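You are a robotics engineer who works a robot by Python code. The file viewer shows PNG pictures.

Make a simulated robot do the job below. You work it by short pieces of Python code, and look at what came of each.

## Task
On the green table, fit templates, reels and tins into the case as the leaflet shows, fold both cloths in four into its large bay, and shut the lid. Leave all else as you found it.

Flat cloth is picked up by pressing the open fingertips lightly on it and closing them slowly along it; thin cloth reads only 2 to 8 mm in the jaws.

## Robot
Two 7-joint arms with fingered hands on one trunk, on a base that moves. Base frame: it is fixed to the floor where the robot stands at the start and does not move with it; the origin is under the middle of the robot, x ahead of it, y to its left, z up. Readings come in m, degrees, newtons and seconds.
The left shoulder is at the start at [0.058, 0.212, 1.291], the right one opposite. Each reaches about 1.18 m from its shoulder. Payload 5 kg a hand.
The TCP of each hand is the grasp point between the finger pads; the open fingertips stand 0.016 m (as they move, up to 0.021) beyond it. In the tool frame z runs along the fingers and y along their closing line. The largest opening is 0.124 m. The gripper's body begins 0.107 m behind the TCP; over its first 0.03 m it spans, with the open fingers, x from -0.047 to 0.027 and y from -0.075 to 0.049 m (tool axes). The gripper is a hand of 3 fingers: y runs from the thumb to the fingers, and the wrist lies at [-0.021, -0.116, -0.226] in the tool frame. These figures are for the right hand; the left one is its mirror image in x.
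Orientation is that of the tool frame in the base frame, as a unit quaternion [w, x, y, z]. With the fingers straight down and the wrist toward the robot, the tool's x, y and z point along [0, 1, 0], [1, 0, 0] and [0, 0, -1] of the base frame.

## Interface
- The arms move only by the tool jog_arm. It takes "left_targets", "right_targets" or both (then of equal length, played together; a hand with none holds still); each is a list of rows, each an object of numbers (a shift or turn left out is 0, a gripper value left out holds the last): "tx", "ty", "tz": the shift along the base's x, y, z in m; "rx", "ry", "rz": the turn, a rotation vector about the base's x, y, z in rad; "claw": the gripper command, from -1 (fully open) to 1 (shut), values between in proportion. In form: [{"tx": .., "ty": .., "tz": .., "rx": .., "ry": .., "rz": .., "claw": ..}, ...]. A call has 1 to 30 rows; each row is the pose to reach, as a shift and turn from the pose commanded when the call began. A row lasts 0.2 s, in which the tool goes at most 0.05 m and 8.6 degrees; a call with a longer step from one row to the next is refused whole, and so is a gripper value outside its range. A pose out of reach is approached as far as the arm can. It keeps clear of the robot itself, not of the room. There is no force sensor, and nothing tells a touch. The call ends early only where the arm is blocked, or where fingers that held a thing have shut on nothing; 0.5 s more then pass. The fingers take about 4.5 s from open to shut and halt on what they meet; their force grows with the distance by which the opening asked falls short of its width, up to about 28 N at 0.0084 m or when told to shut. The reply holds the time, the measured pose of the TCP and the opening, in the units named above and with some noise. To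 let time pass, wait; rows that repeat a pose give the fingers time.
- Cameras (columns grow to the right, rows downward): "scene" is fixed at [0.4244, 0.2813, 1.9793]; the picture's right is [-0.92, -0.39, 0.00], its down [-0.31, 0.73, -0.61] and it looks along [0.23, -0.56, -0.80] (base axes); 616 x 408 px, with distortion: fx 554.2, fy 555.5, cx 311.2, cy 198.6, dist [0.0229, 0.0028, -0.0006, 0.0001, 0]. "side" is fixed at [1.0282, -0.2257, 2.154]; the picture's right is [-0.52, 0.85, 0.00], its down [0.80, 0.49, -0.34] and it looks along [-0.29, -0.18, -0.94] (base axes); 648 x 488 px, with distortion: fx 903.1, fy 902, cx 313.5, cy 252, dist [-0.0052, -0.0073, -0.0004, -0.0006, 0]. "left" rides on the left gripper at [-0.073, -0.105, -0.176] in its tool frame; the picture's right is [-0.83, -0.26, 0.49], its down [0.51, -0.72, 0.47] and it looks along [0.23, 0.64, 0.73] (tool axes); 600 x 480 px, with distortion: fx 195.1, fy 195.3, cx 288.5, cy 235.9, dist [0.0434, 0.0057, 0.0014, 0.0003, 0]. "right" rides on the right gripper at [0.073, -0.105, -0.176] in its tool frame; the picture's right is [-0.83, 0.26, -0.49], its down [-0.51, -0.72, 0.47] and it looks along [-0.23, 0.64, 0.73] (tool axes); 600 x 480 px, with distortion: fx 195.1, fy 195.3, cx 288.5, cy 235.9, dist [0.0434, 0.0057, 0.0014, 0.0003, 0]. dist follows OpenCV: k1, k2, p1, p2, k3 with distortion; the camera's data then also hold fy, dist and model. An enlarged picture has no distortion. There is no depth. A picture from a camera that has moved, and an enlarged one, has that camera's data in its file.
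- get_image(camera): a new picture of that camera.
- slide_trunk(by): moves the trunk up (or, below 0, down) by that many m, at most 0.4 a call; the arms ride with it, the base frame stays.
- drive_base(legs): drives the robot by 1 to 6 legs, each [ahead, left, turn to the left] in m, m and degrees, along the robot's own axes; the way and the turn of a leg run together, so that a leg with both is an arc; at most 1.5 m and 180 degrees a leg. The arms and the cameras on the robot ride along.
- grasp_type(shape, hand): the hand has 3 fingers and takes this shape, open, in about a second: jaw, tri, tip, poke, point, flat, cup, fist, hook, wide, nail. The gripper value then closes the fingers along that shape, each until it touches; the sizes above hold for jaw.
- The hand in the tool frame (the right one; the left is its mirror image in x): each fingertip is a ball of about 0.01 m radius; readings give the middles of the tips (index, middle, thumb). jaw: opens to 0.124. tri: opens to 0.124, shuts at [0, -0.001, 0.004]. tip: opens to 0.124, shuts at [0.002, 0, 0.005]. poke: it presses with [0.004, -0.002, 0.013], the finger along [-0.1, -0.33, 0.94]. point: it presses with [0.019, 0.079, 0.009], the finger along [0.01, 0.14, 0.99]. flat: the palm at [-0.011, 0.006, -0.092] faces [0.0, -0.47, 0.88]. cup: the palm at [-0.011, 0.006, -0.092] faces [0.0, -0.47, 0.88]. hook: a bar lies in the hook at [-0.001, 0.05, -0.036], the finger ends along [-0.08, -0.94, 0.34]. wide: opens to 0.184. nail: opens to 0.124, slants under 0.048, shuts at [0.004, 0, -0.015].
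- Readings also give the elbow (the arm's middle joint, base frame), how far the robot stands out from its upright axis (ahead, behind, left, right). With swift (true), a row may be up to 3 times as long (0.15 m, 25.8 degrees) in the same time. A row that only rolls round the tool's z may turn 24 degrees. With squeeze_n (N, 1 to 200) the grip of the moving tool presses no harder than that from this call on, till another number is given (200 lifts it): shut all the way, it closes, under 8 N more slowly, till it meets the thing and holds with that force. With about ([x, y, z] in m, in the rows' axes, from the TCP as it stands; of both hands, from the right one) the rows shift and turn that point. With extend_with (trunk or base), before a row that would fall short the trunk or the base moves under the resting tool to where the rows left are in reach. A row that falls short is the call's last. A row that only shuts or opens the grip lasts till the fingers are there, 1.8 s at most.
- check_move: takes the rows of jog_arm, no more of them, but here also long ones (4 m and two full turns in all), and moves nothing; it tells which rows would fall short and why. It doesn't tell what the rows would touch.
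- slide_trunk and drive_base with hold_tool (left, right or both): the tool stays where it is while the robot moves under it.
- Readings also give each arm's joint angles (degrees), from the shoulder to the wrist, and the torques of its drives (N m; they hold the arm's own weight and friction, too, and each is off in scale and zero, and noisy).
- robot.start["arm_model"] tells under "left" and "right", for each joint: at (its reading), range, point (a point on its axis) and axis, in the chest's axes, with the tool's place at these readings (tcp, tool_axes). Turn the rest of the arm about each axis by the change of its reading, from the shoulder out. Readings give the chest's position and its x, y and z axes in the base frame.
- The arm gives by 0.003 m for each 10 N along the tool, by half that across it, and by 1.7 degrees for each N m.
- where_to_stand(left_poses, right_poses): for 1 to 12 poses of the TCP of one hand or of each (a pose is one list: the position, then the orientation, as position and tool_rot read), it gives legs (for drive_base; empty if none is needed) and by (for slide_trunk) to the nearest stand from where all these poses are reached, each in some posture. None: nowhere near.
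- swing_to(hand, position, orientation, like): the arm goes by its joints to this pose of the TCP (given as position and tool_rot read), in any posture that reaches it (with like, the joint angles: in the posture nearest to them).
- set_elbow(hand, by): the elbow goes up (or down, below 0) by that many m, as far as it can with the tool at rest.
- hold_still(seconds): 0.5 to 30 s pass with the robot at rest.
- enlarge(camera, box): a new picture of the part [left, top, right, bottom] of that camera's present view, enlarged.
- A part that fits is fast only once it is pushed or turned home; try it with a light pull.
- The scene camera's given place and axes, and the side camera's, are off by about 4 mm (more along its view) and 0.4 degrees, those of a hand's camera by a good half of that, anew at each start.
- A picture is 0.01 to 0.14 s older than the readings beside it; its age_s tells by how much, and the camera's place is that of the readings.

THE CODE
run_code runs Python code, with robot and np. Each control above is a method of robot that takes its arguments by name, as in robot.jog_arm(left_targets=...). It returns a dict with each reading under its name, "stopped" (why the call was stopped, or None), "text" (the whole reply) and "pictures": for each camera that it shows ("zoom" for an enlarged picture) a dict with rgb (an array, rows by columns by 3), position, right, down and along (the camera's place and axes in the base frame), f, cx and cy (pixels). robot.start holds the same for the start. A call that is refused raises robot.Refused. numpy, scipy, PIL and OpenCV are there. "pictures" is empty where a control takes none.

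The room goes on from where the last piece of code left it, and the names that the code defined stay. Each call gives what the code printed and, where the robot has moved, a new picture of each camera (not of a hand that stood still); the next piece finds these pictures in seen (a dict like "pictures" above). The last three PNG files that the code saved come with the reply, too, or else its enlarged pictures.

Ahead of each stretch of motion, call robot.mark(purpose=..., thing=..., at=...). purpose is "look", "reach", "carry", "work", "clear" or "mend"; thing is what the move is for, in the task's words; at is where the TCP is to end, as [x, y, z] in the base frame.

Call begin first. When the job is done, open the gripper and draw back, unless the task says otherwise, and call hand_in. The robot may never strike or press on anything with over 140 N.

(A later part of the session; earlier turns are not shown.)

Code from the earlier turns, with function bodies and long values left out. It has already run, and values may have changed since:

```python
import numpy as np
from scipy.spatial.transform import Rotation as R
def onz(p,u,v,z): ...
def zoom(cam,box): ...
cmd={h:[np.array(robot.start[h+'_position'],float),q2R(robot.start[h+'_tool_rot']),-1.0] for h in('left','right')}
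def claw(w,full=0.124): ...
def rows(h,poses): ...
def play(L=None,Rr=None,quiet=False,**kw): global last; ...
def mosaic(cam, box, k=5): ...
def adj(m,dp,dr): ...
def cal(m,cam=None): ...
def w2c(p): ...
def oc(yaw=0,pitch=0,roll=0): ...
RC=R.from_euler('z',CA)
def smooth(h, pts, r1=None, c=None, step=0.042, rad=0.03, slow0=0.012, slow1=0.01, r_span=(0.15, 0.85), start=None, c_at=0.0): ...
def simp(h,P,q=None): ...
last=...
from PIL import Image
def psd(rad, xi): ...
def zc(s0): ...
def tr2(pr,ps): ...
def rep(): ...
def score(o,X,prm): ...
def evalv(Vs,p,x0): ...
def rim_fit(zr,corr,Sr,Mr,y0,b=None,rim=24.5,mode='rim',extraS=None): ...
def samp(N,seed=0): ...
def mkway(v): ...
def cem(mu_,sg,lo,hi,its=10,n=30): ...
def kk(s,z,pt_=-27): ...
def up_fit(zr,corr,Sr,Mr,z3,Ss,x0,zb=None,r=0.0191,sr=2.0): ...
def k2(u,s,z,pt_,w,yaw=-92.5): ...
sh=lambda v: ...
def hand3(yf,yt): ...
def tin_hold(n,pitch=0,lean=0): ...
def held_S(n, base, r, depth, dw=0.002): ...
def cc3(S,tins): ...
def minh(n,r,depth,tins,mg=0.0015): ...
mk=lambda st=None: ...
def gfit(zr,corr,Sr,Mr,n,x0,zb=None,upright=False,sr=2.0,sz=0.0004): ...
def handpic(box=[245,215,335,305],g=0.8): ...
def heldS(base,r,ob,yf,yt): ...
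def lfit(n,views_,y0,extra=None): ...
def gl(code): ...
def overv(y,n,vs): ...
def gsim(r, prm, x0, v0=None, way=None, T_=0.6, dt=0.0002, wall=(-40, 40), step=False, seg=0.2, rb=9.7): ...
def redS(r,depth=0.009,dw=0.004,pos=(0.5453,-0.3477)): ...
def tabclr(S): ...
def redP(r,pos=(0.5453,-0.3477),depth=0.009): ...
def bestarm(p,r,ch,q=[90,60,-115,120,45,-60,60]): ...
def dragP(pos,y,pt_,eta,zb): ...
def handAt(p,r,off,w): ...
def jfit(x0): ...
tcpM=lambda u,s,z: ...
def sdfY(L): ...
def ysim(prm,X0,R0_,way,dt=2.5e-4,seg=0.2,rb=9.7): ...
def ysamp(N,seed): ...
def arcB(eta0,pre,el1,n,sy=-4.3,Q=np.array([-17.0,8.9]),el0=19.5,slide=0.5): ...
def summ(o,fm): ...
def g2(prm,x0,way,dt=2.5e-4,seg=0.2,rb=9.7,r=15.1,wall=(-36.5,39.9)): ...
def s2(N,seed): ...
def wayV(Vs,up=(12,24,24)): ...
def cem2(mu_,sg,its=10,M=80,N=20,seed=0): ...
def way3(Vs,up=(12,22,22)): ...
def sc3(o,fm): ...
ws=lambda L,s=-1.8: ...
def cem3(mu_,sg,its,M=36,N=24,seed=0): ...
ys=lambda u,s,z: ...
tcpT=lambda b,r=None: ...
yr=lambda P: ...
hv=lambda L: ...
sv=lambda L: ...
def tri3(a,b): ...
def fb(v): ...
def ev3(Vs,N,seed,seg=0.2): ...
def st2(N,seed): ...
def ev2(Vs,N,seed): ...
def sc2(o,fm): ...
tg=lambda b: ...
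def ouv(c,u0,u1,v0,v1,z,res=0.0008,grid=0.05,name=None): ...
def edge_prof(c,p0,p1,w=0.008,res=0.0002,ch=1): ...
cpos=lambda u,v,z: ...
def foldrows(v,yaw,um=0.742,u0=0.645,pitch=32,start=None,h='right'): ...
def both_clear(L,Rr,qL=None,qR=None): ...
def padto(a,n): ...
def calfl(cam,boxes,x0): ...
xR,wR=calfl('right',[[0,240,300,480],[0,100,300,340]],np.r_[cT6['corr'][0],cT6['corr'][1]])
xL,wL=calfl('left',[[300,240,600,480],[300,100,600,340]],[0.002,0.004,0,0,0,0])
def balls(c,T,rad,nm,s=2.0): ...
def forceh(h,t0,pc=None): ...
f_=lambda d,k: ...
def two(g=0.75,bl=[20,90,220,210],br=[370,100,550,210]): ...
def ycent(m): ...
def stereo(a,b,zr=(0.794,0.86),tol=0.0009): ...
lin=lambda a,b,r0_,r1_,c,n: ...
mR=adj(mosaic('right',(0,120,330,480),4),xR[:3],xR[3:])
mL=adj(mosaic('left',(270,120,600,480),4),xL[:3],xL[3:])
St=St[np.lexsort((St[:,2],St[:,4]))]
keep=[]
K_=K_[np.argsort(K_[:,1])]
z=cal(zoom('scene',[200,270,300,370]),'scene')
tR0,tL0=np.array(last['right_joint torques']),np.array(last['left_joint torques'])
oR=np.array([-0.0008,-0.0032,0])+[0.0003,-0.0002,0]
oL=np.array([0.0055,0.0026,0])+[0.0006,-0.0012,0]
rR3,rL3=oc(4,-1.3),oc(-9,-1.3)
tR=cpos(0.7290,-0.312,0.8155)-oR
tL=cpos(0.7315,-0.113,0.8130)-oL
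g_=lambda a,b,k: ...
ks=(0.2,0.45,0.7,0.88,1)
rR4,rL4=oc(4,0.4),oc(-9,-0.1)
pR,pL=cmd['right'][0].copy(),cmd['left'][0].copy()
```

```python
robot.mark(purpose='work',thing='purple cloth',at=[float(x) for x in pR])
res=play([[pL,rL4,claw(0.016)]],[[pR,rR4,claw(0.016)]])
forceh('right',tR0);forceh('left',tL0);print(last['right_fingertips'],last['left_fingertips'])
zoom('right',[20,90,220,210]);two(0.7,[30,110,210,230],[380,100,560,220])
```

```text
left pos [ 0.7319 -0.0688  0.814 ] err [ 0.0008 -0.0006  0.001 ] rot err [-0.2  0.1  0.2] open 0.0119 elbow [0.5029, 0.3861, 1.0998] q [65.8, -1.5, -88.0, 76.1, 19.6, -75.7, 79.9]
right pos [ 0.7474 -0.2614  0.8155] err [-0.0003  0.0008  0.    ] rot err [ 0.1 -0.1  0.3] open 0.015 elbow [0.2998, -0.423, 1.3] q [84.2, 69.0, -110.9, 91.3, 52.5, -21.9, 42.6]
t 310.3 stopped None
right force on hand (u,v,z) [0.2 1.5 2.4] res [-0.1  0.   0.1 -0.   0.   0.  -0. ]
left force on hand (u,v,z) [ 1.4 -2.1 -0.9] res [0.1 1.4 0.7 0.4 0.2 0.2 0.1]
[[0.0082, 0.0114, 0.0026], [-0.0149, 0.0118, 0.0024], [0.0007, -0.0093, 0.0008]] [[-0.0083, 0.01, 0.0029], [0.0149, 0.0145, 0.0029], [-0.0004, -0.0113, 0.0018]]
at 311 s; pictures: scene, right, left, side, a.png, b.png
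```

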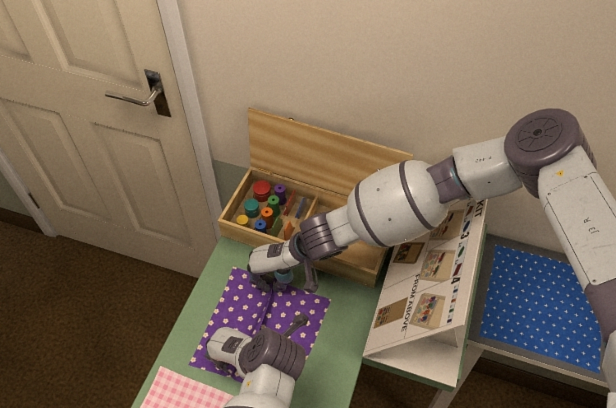

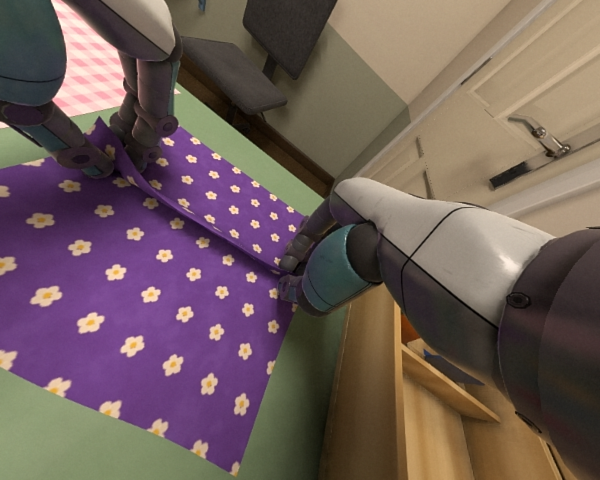

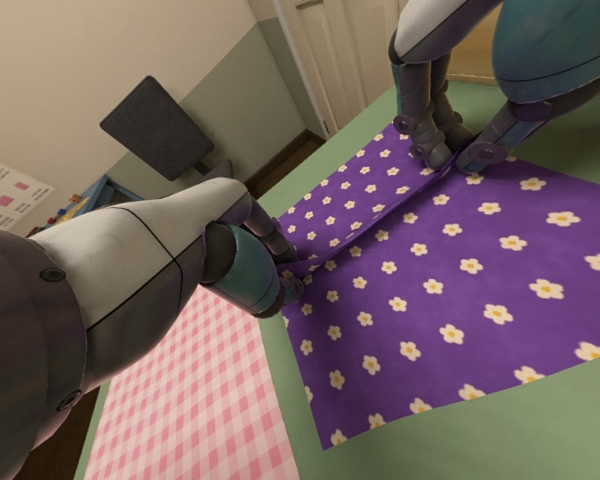

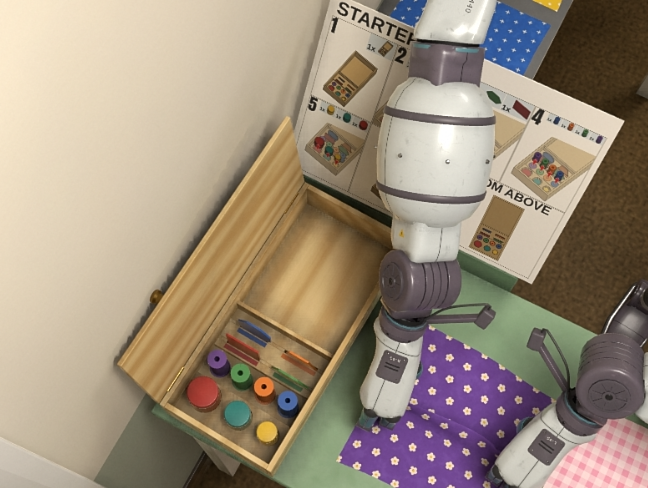

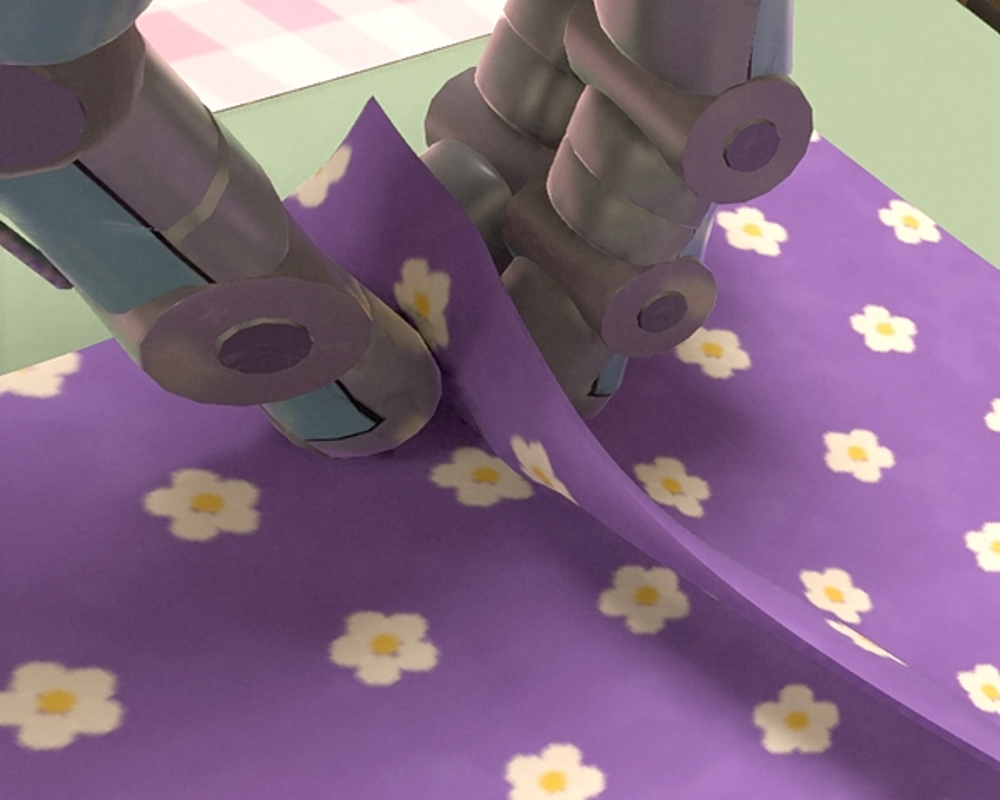

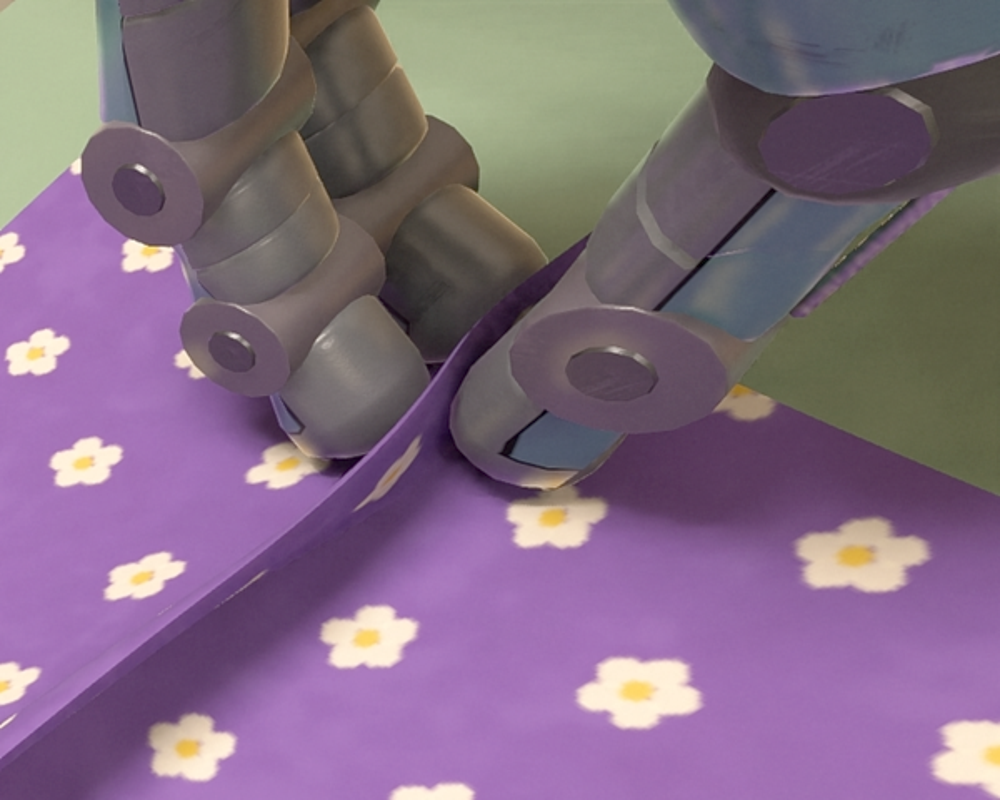

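```python
res=play([[pL,rL4,1.0]],[[pR,rR4,1.0]],quiet=True);print(last['right_opening'],last['left_opening'],last['right_fingertips'],last['left_fingertips'])
Ry=lambda a:R.from_rotvec(RC.apply([0,1,0])*np.radians(a))
def pair(dpts,ang,step,**k):
    o=[]
    for h in('left','right'):
        p,r,c=cmd[h];o.append(smooth(h,[p+RC.apply(d) for d in dpts],r1=Ry(ang)*r,step=step,**k))
    return o
Lr,Rr_=pair([(-0.005,0,0.05),(-0.07,0,0.145)],20,0.02,slow0=0.006,rad=0.04)
both_clear(Lr,Rr_);ok=simp('left',Lr)&simp('right',Rr_)
if ok:
    robot.mark(purpose='work',thing='purple cloth',at=[float(x) for x in Rr_[-1][0]])
    res=play(Lr,Rr_)
```

```text
0.0063 0.0059 [[0.0087, 0.0103, 0.0044], [-0.0154, 0.0071, 0.0028], [0.0014, -0.0077, 0.0009]] [[-0.0084, 0.0093, 0.0047], [0.0151, 0.0081, 0.0031], [-0.0005, -0.0091, 0.0016]]
arms apart 0.030 at row 8 spheres [20. 20.]
sim left clear [0.448 0.157 0.404 0.123] at [9 0 0 0] of 10 margin 22 j2 err 0.0000 q [ 71.  -1. -76.  86.  43. -93.  74.]
sim right clear [0.092 0.03  0.171 0.158] at [9 0 0 0] of 10 margin 34 j3 err 0.0001 q [ 102.   75. -112.  100.   82.  -54.   20.]
left pos [ 0.6624 -0.0736  0.957 ] err [ 0.0012 -0.001  -0.001 ] rot err [-0.  0. -0.] open 0.0014 elbow [0.531, 0.3909, 1.1471] q [71.4, -1.0, -76.6, 86.0, 44.1, -92.7, 74.6]
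right pos [ 0.6781 -0.267   0.9578] err [ 0.0003 -0.0004 -0.0027] rot err [-0.3 -0.3 -0.2] open 0.0007 elbow [0.2611, -0.444, 1.3609] q [102.8, 75.4, -112.8, 100.7, 81.4, -53.9, 21.3]
t 314.6 stopped None
at 315 s; pictures: scene, right, left, side
```

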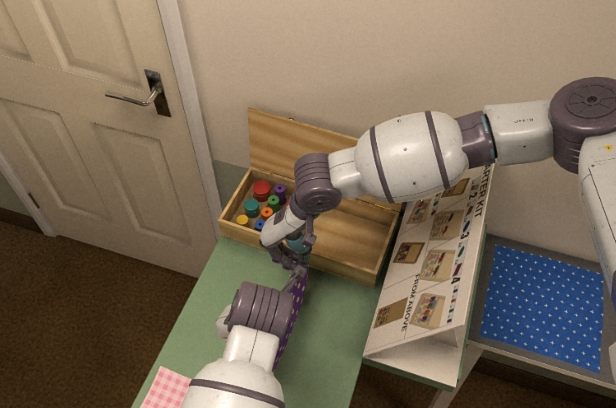

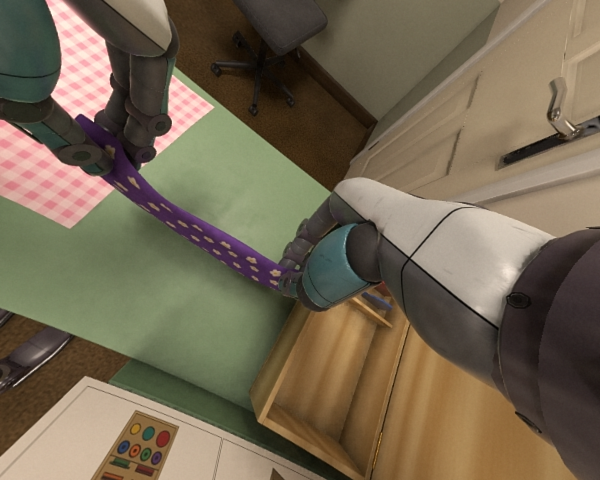

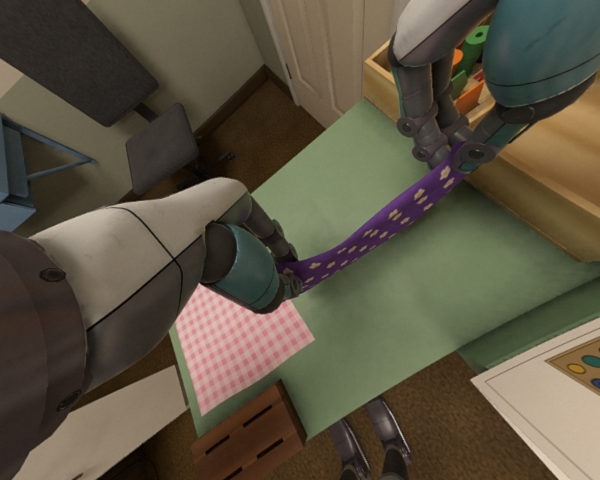

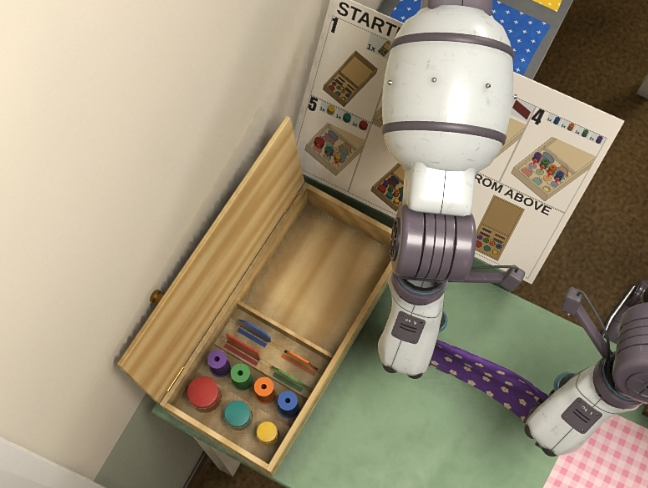

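```python
z=cal(zoom('side',[420,325,570,438]),'side');Image.fromarray(z['rgb']).resize((1166,878),Image.BICUBIC).save('a.png');zsd=z
z=cal(zoom('scene',[230,250,350,400]),'scene');Image.fromarray(z['rgb']).resize((1232,822),Image.BICUBIC).save('b.png')
z=zoom('right',[70,110,310,302]);Image.fromarray(z['rgb']).resize((1200,958),Image.BICUBIC).save('c.png')
```

```text
at 315 s; pictures: a.png, b.png, c.png
```

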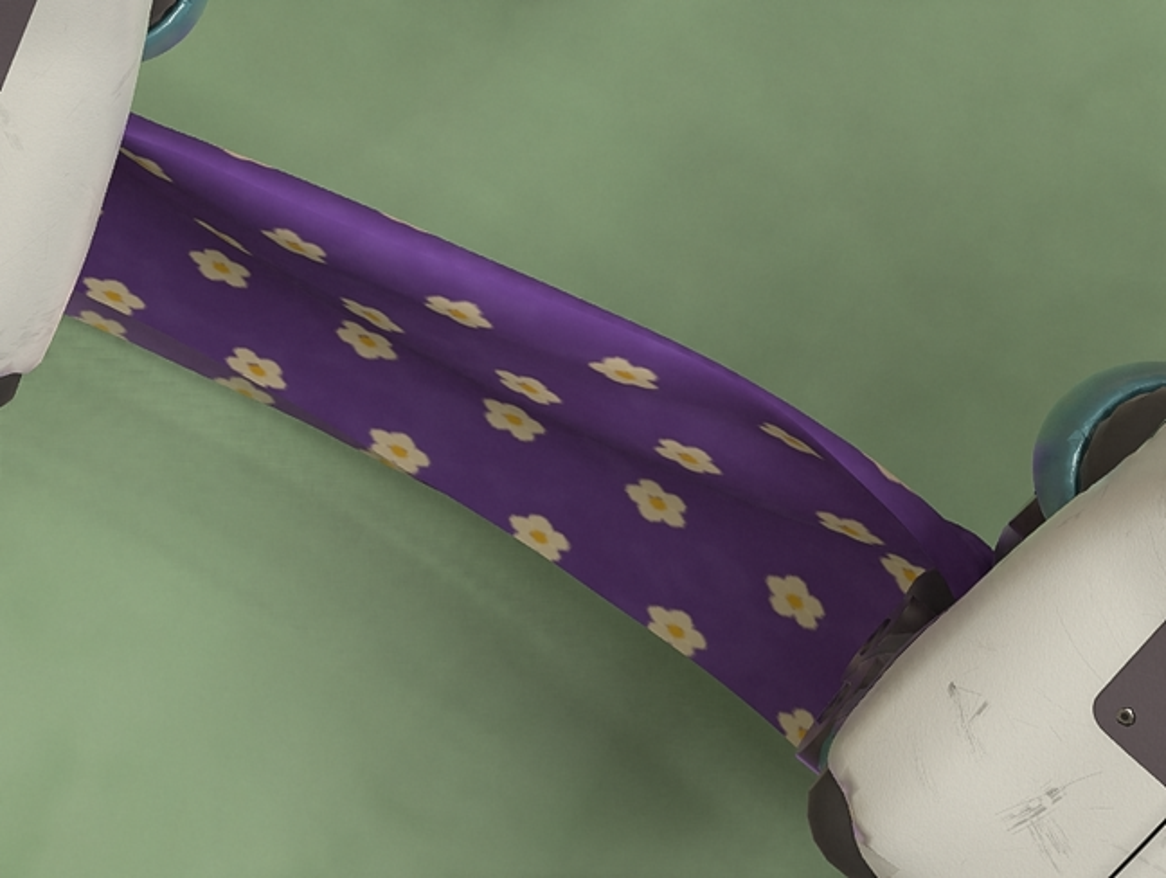

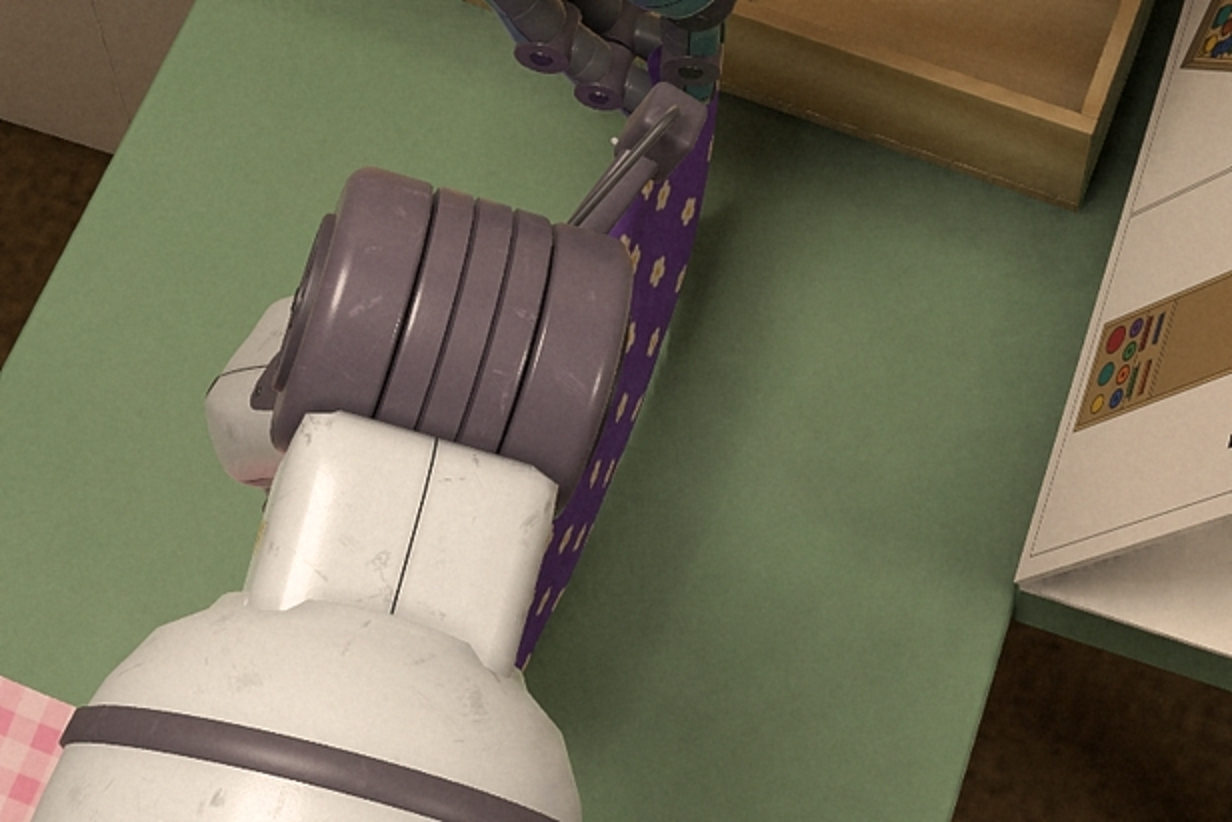

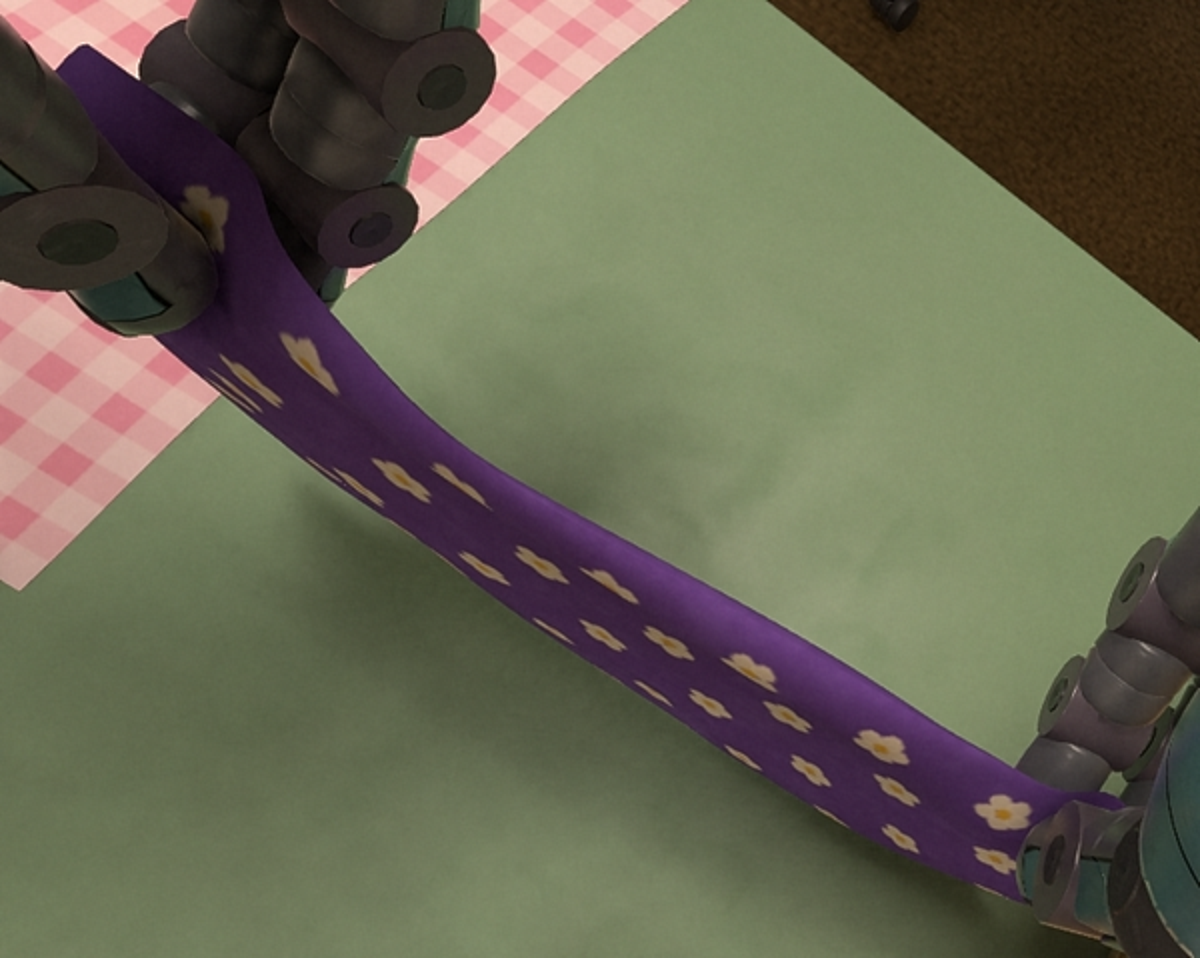

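```python
for p in((75,317),(240,395),(380,462),(540,556),(690,660),(800,755)):
    q=(np.array(p)+0.5)/1.8-0.5;print(p,[w2c(onz(zsd,*q,z))[:2].round(3).tolist() for z in(0.7985,0.815,0.83)])
for p in((250,160),(500,275),(750,385),(950,520)):
    q=(np.array(p)+0.5)/1.8-0.5;print('top',p,[w2c(onz(zsd,*q,z))[:2].round(3).tolist() for z in(0.95,0.965)])
print(w2c(np.array(last['left_position'])),w2c(np.array(last['right_position'])))
```

```text
(75, 317) [[0.649, -0.278], [0.654, -0.278], [0.658, -0.278]]
(240, 395) [[0.648, -0.243], [0.653, -0.243], [0.657, -0.244]]
(380, 462) [[0.648, -0.213], [0.652, -0.214], [0.656, -0.215]]
(540, 556) [[0.65, -0.178], [0.654, -0.179], [0.658, -0.18]]
(690, 660) [[0.655, -0.144], [0.659, -0.145], [0.663, -0.147]]
(800, 755) [[0.662, -0.117], [0.666, -0.12], [0.67, -0.121]]
top (250, 160) [[0.65, -0.264], [0.654, -0.264]]
top (500, 275) [[0.648, -0.217], [0.653, -0.217]]
top (750, 385) [[0.646, -0.17], [0.65, -0.171]]
top (950, 520) [[0.651, -0.13], [0.656, -0.132]]
[ 0.6565 -0.115   0.957 ] [ 0.66   -0.3091  0.9578]
at 315 s; pictures: none, as the robot has not moved
```

```python
Lr,Rr_=pair([(0.02,0,-0.014),(0.152,0,-0.1285)],11,0.016,slow0=0.008,slow1=0.008,rad=0.02)
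both_clear(Lr,Rr_);ok=simp('left',Lr)&simp('right',Rr_)
ext=[[[x[-1][0]+RC.apply([0.035,0,0.03]),x[-1][1],1.0]] for x in(Lr,Rr_)]
ck=robot.check_move(left_targets=rows('left',Lr+ext[0]),right_targets=rows('right',Rr_+ext[1]));print(ck['text'][:300])
if ok and 'every row is in reach' in ck['text']:
    robot.mark(purpose='work',thing='purple cloth',at=[float(x) for x in Rr_[-1][0]])
    res=play(Lr,Rr_)
    zoom('right',[20,90,220,210]);two(0.8,[0,100,340,372],[260,100,600,372])
```

```text
arms apart 0.030 at row 10 spheres [20. 20.]
sim left clear [0.448 0.242 0.419 0.168] at [ 0  0 13 13] of 14 margin 8 j2 err 0.0000 q [ 73. -15. -72.  33.  54. -73.  44.]
sim right clear [0.093 0.09  0.219 0.186] at [ 0 13 10 13] of 14 margin 34 j3 err 0.0000 q [  89.   46. -110.   55.  103.  -56.    0.]
every row is in reach
left fingertips at the last pose, as now bent (base frame): [[0.853, -0.071, 0.851], [0.853, -0.048, 0.852], [0.84, -0.061, 0.862]]
right fingertips at the last pose, as now bent (base frame): [[0.868, -0.245, 0.851], [0.869, -0.27, 0.853], [0.857, -0.256, 0.862]]
left pos [ 0.8137 -0.0644  0.8293] err [ 0.0008 -0.0013 -0.0002] rot err [0.1 0.2 0.1] open 0.0014 elbow [0.5218, 0.2719, 1.186] q [75.8, -15.5, -81.1, 31.6, 63.4, -70.5, 44.4]
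right pos [ 0.8291 -0.2578  0.8301] err [-0.0004 -0.0007 -0.0019] rot err [-0.2 -0.3 -0.2] open 0.0007 elbow [0.455, -0.31, 1.2807] q [88.1, 46.0, -109.2, 55.6, 101.1, -56.4, 1.1]
t 318.6 stopped None
at 320 s; pictures: scene, right, left, side, a.png, b.png
```

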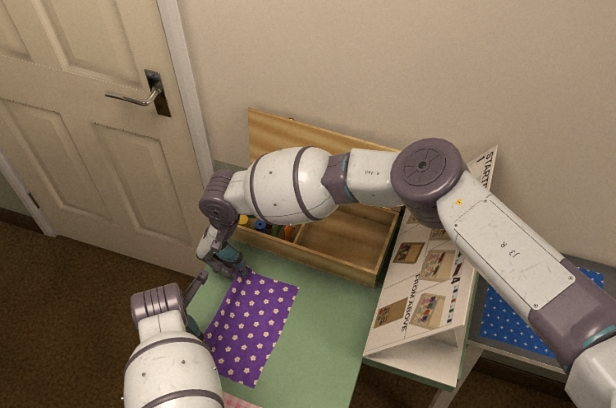

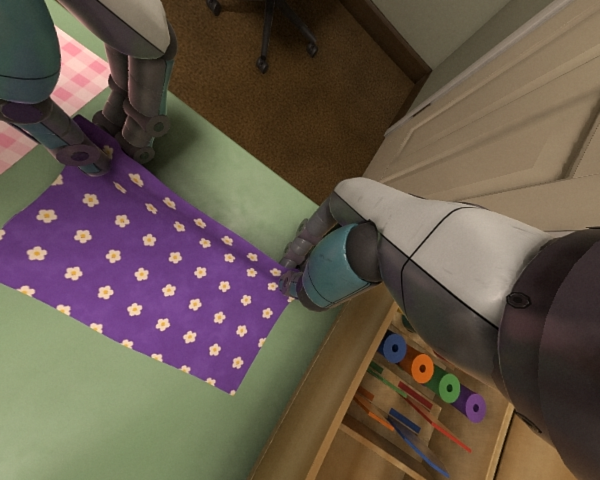

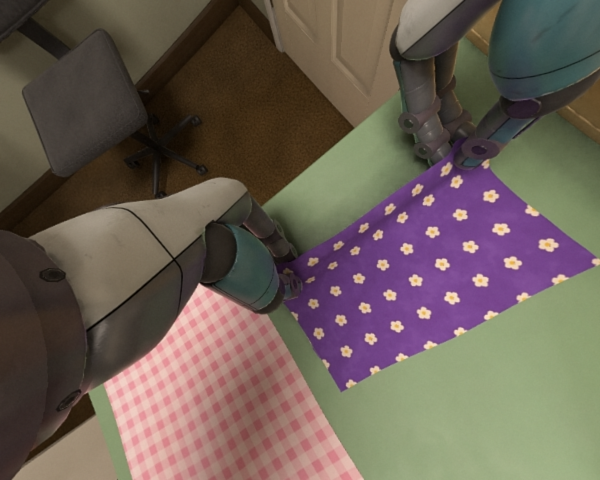

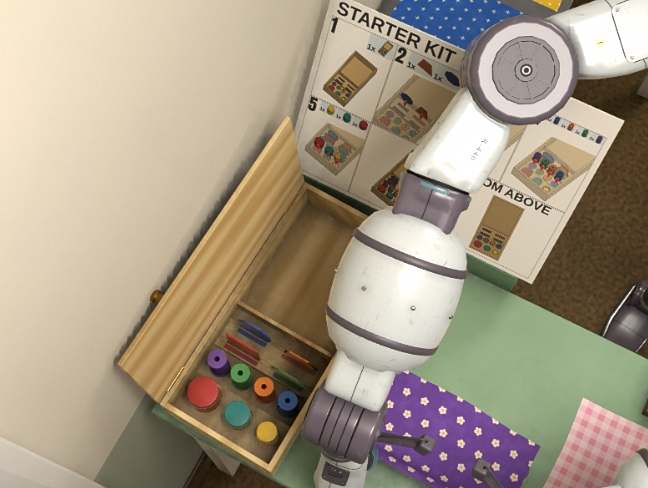

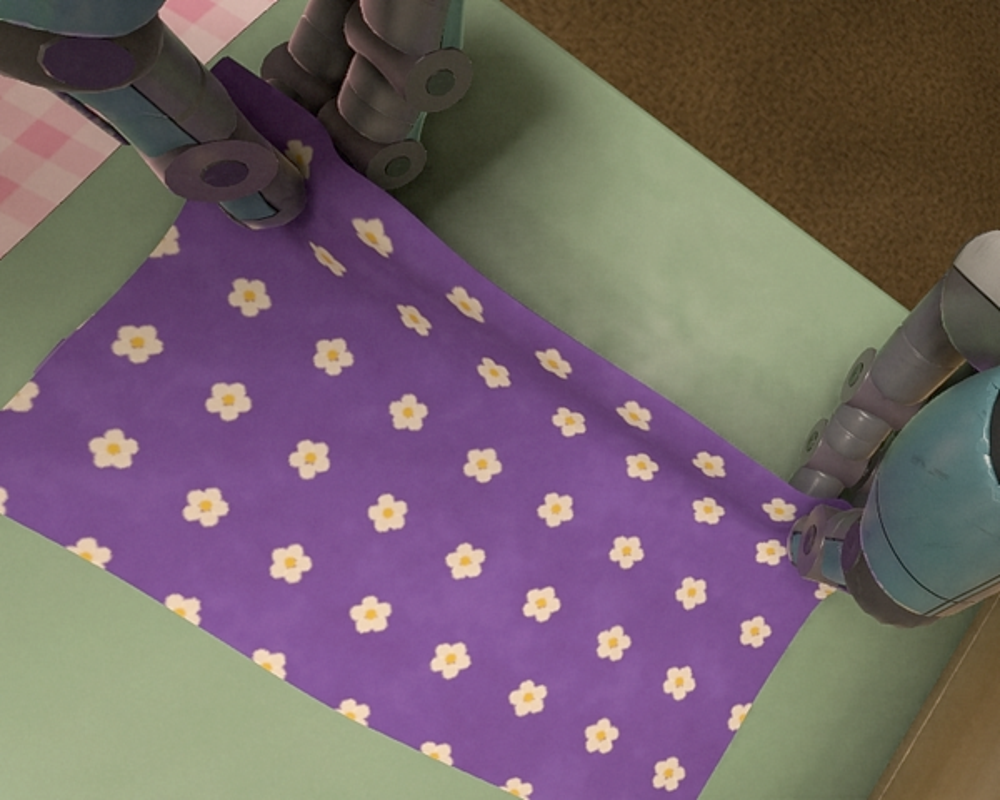

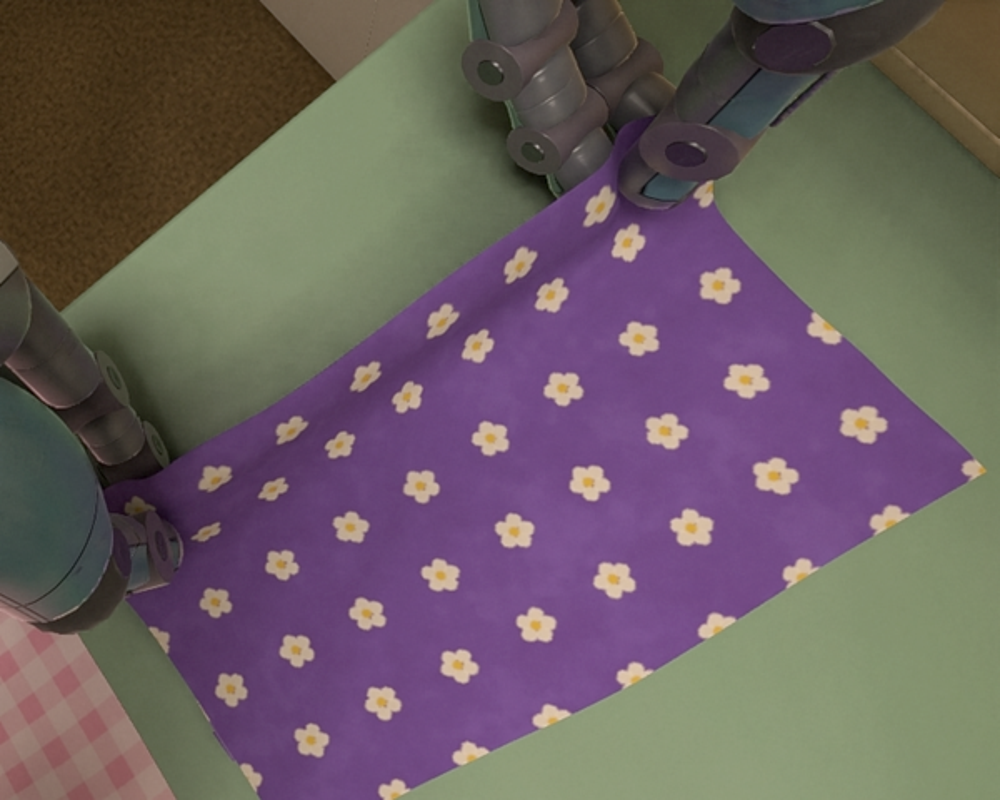

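```python
o_=[]
for h in('left','right'):
    p,r,c=cmd[h];o_.append([[p+RC.apply(d),r,claw(0.058)] for d in((0.002,0,0.001),(0.005,0,0.003),(0.009,0,0.005),(0.014,0,0.008),(0.020,0,0.013),(0.027,0,0.022),(0.032,0,0.036),(0.032,0,0.054),(0.026,0,0.072))])
ck=robot.check_move(left_targets=rows('left',o_[0]),right_targets=rows('right',o_[1]));print(ck['text'][:100])
robot.mark(purpose='clear',thing='purple cloth',at=[float(x) for x in o_[1][-1][0]])
res=play(*o_)
zoom('right',[20,90,220,210])
mR=adj(mosaic('right',(30,170,330,470),4),xR[:3],xR[3:]);mL=adj(mosaic('left',(270,170,580,470),4),xL[:3],xL[3:])
ouv(mR,0.64,0.92,-0.39,-0.04,0.7975,res=0.0004,name='a.png');ouv(mL,0.64,0.92,-0.39,-0.04,0.7975,res=0.0004,name='b.png')
```

```text
every row is in reach
left fingertips at the last pose, as now bent (base frame): [[0.844, -0.072, 0
left pos [ 0.8388 -0.0625  0.9008] err [-0.     -0.001  -0.0007] rot err [0.2 0.2 0. ] open 0.057 elbow [0.5368, 0.275, 1.2249] q [81.0, -15.3, -80.1, 32.1, 66.5, -74.6, 43.7]
right pos [ 0.855  -0.2555  0.9016] err [-0.0004 -0.0001 -0.0024] rot err [-0.3 -0.4 -0.1] open 0.0553 elbow [0.463, -0.3071, 1.316] q [93.9, 45.6, -109.9, 55.3, 102.5, -61.6, 0.9]
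t 324.4 stopped None
at 324 s; pictures: scene, right, left, side, a.png, b.png
```

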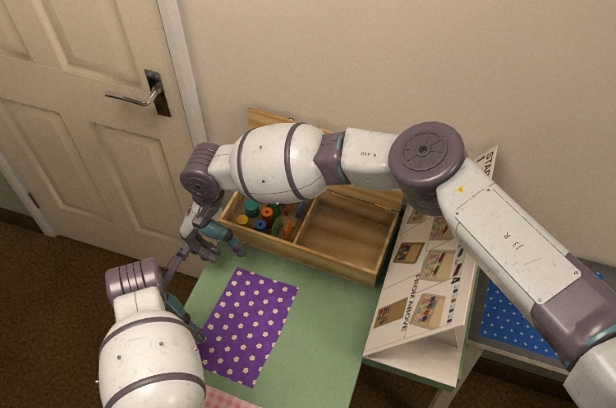

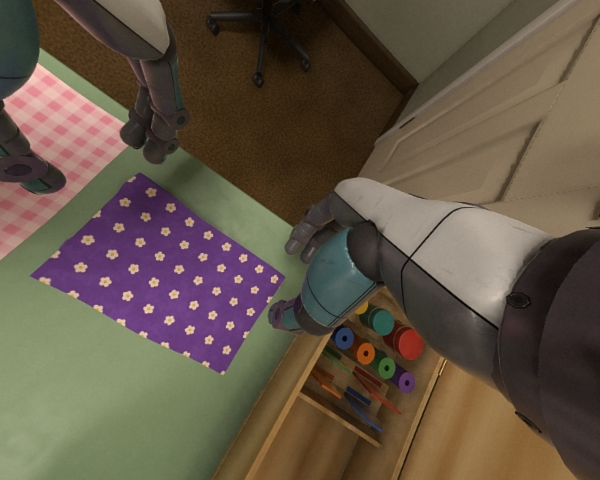

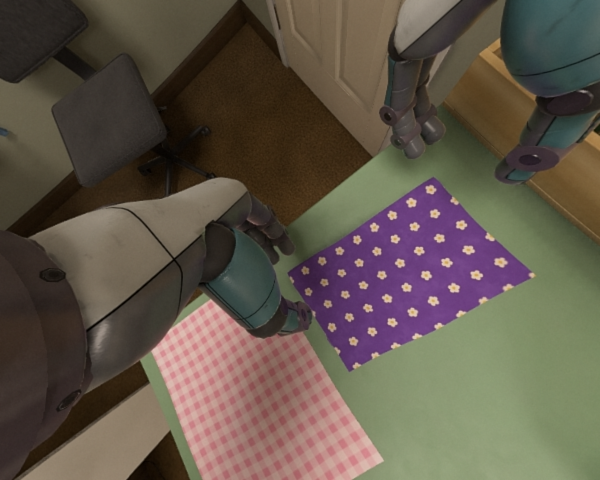

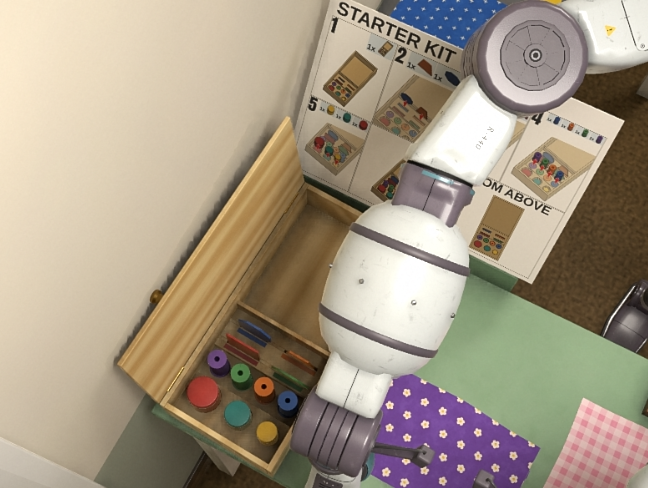

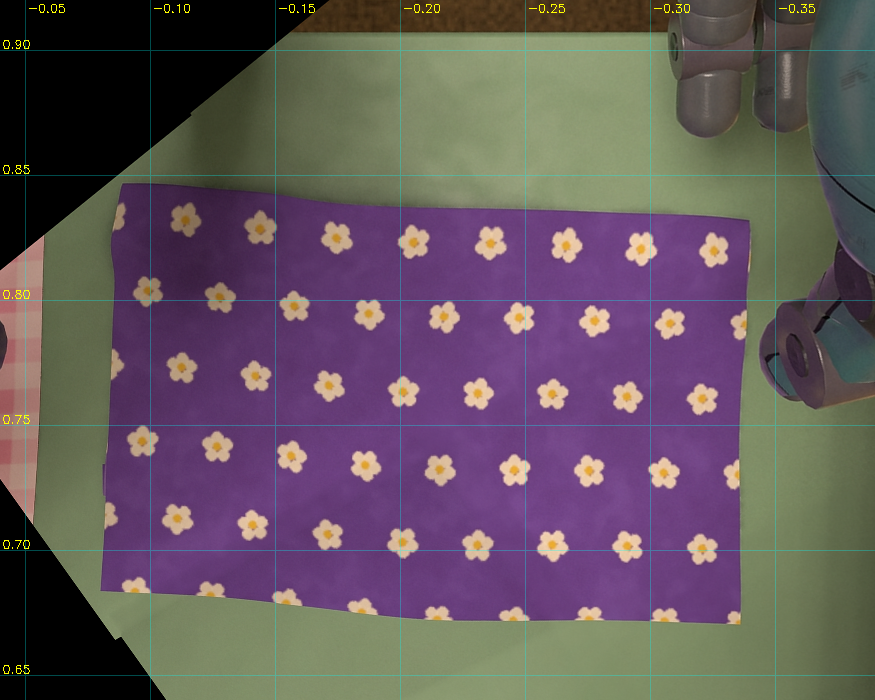

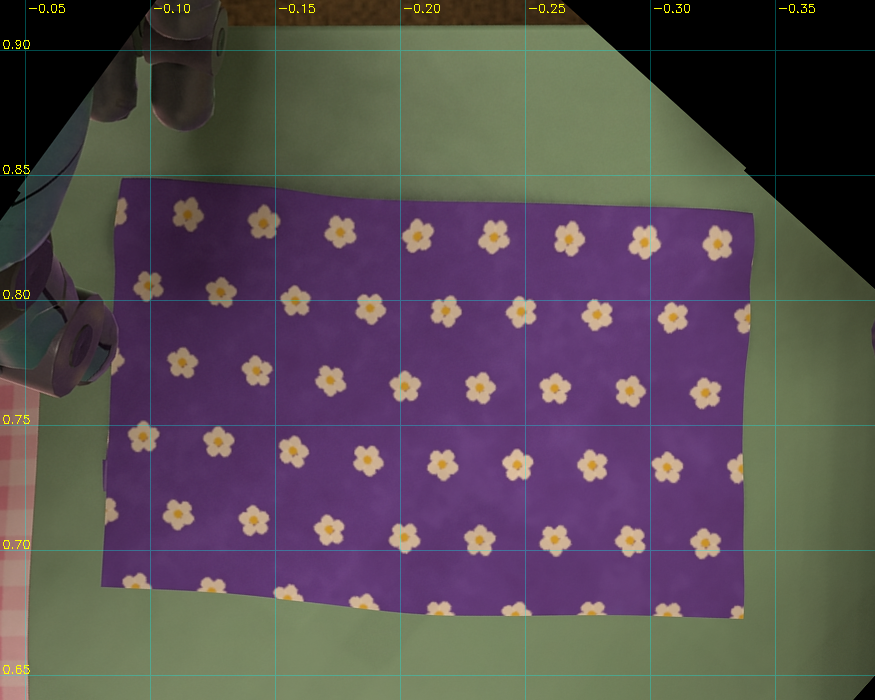

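```python
two(0.6,[25,205,125,285],[470,200,560,290])
St=stereo(mR,mL,tol=0.0025,zr=(0.792,0.815));St=St[np.lexsort((St[:,3],St[:,4]))]
keep=[];[keep.append(r) for r in St if not keep or keep[-1][4]!=r[4]];K_=np.array(keep);K_=K_[np.lexsort((K_[:,1],np.round((K_[:,0]-0.04*K_[:,1]-0.712)/0.03)))]
print(np.c_[K_[:,:2]*1e3,(K_[:,2]-0.7975)*1e3,K_[:,3]*1e3].round(1).T)
z=cal(zoom('scene',[190,335,290,402]),'scene');Image.fromarray((255*(z['rgb']/255.)**0.6).astype(np.uint8)).resize((1232,822),Image.BICUBIC).save('c.png')
```

```text
[[ 676.6  676.8  675.8  675.6  678.   681.2  683.9  685.1  704.9  705.5  705.4  704.9  705.6  708.4  711.9  714.1  733.9  734.5  735.1  735.   734.9  736.4  739.8  743.1  745.   763.4  764.   764.9
   764.8  765.2  767.6  771.2  774.5  792.9  793.7  794.9  795.1  796.2  799.   802.5  805.   823.3  824.2  824.6  826.2  829.8  833.2]
 [-304.2 -274.7 -245.  -215.1 -185.1 -155.  -124.7  -94.1 -318.7 -289.6 -260.4 -230.9 -201.3 -171.5 -141.5 -111.2 -332.3 -303.7 -274.6 -245.4 -216.1 -186.7 -157.2 -127.4  -97.3 -318.9 -289.5 -260.3
  -231.  -201.4 -171.9 -142.6 -112.9 -306.5 -277.  -247.3 -217.6 -187.8 -158.  -128.4  -99.3 -265.9 -236.1 -206.  -175.8 -145.7 -115.6]
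 [   6.4    5.7    4.3    3.4    2.8    2.     1.4    0.5    7.2    6.2    5.     4.2    3.3    2.6    1.9    1.1    7.7    7.2    6.5    5.5    4.6    4.2    3.1    2.     1.3    6.6    5.8    5.1
     3.8    3.     2.4    1.9    1.1    6.     4.9    4.2    3.6    2.8    1.9    1.9    0.8    5.1    6.2    6.9    6.7    5.9    3.9]
 [   1.7    1.8    1.7    1.6    1.6    1.5    1.5    1.4    2.     1.9    1.8    1.7    1.8    1.7    1.6    1.7    2.1    2.1    2.     2.     1.9    1.9    1.9    1.8    1.8    2.2    2.2    2.2
     2.1    2.     2.     2.     1.9    2.3    2.4    2.3    2.2    2.2    2.1    2.     2.     2.4    2.4    2.4    2.3    2.2    2.2]]
at 324 s; pictures: a.png, b.png, c.png
```

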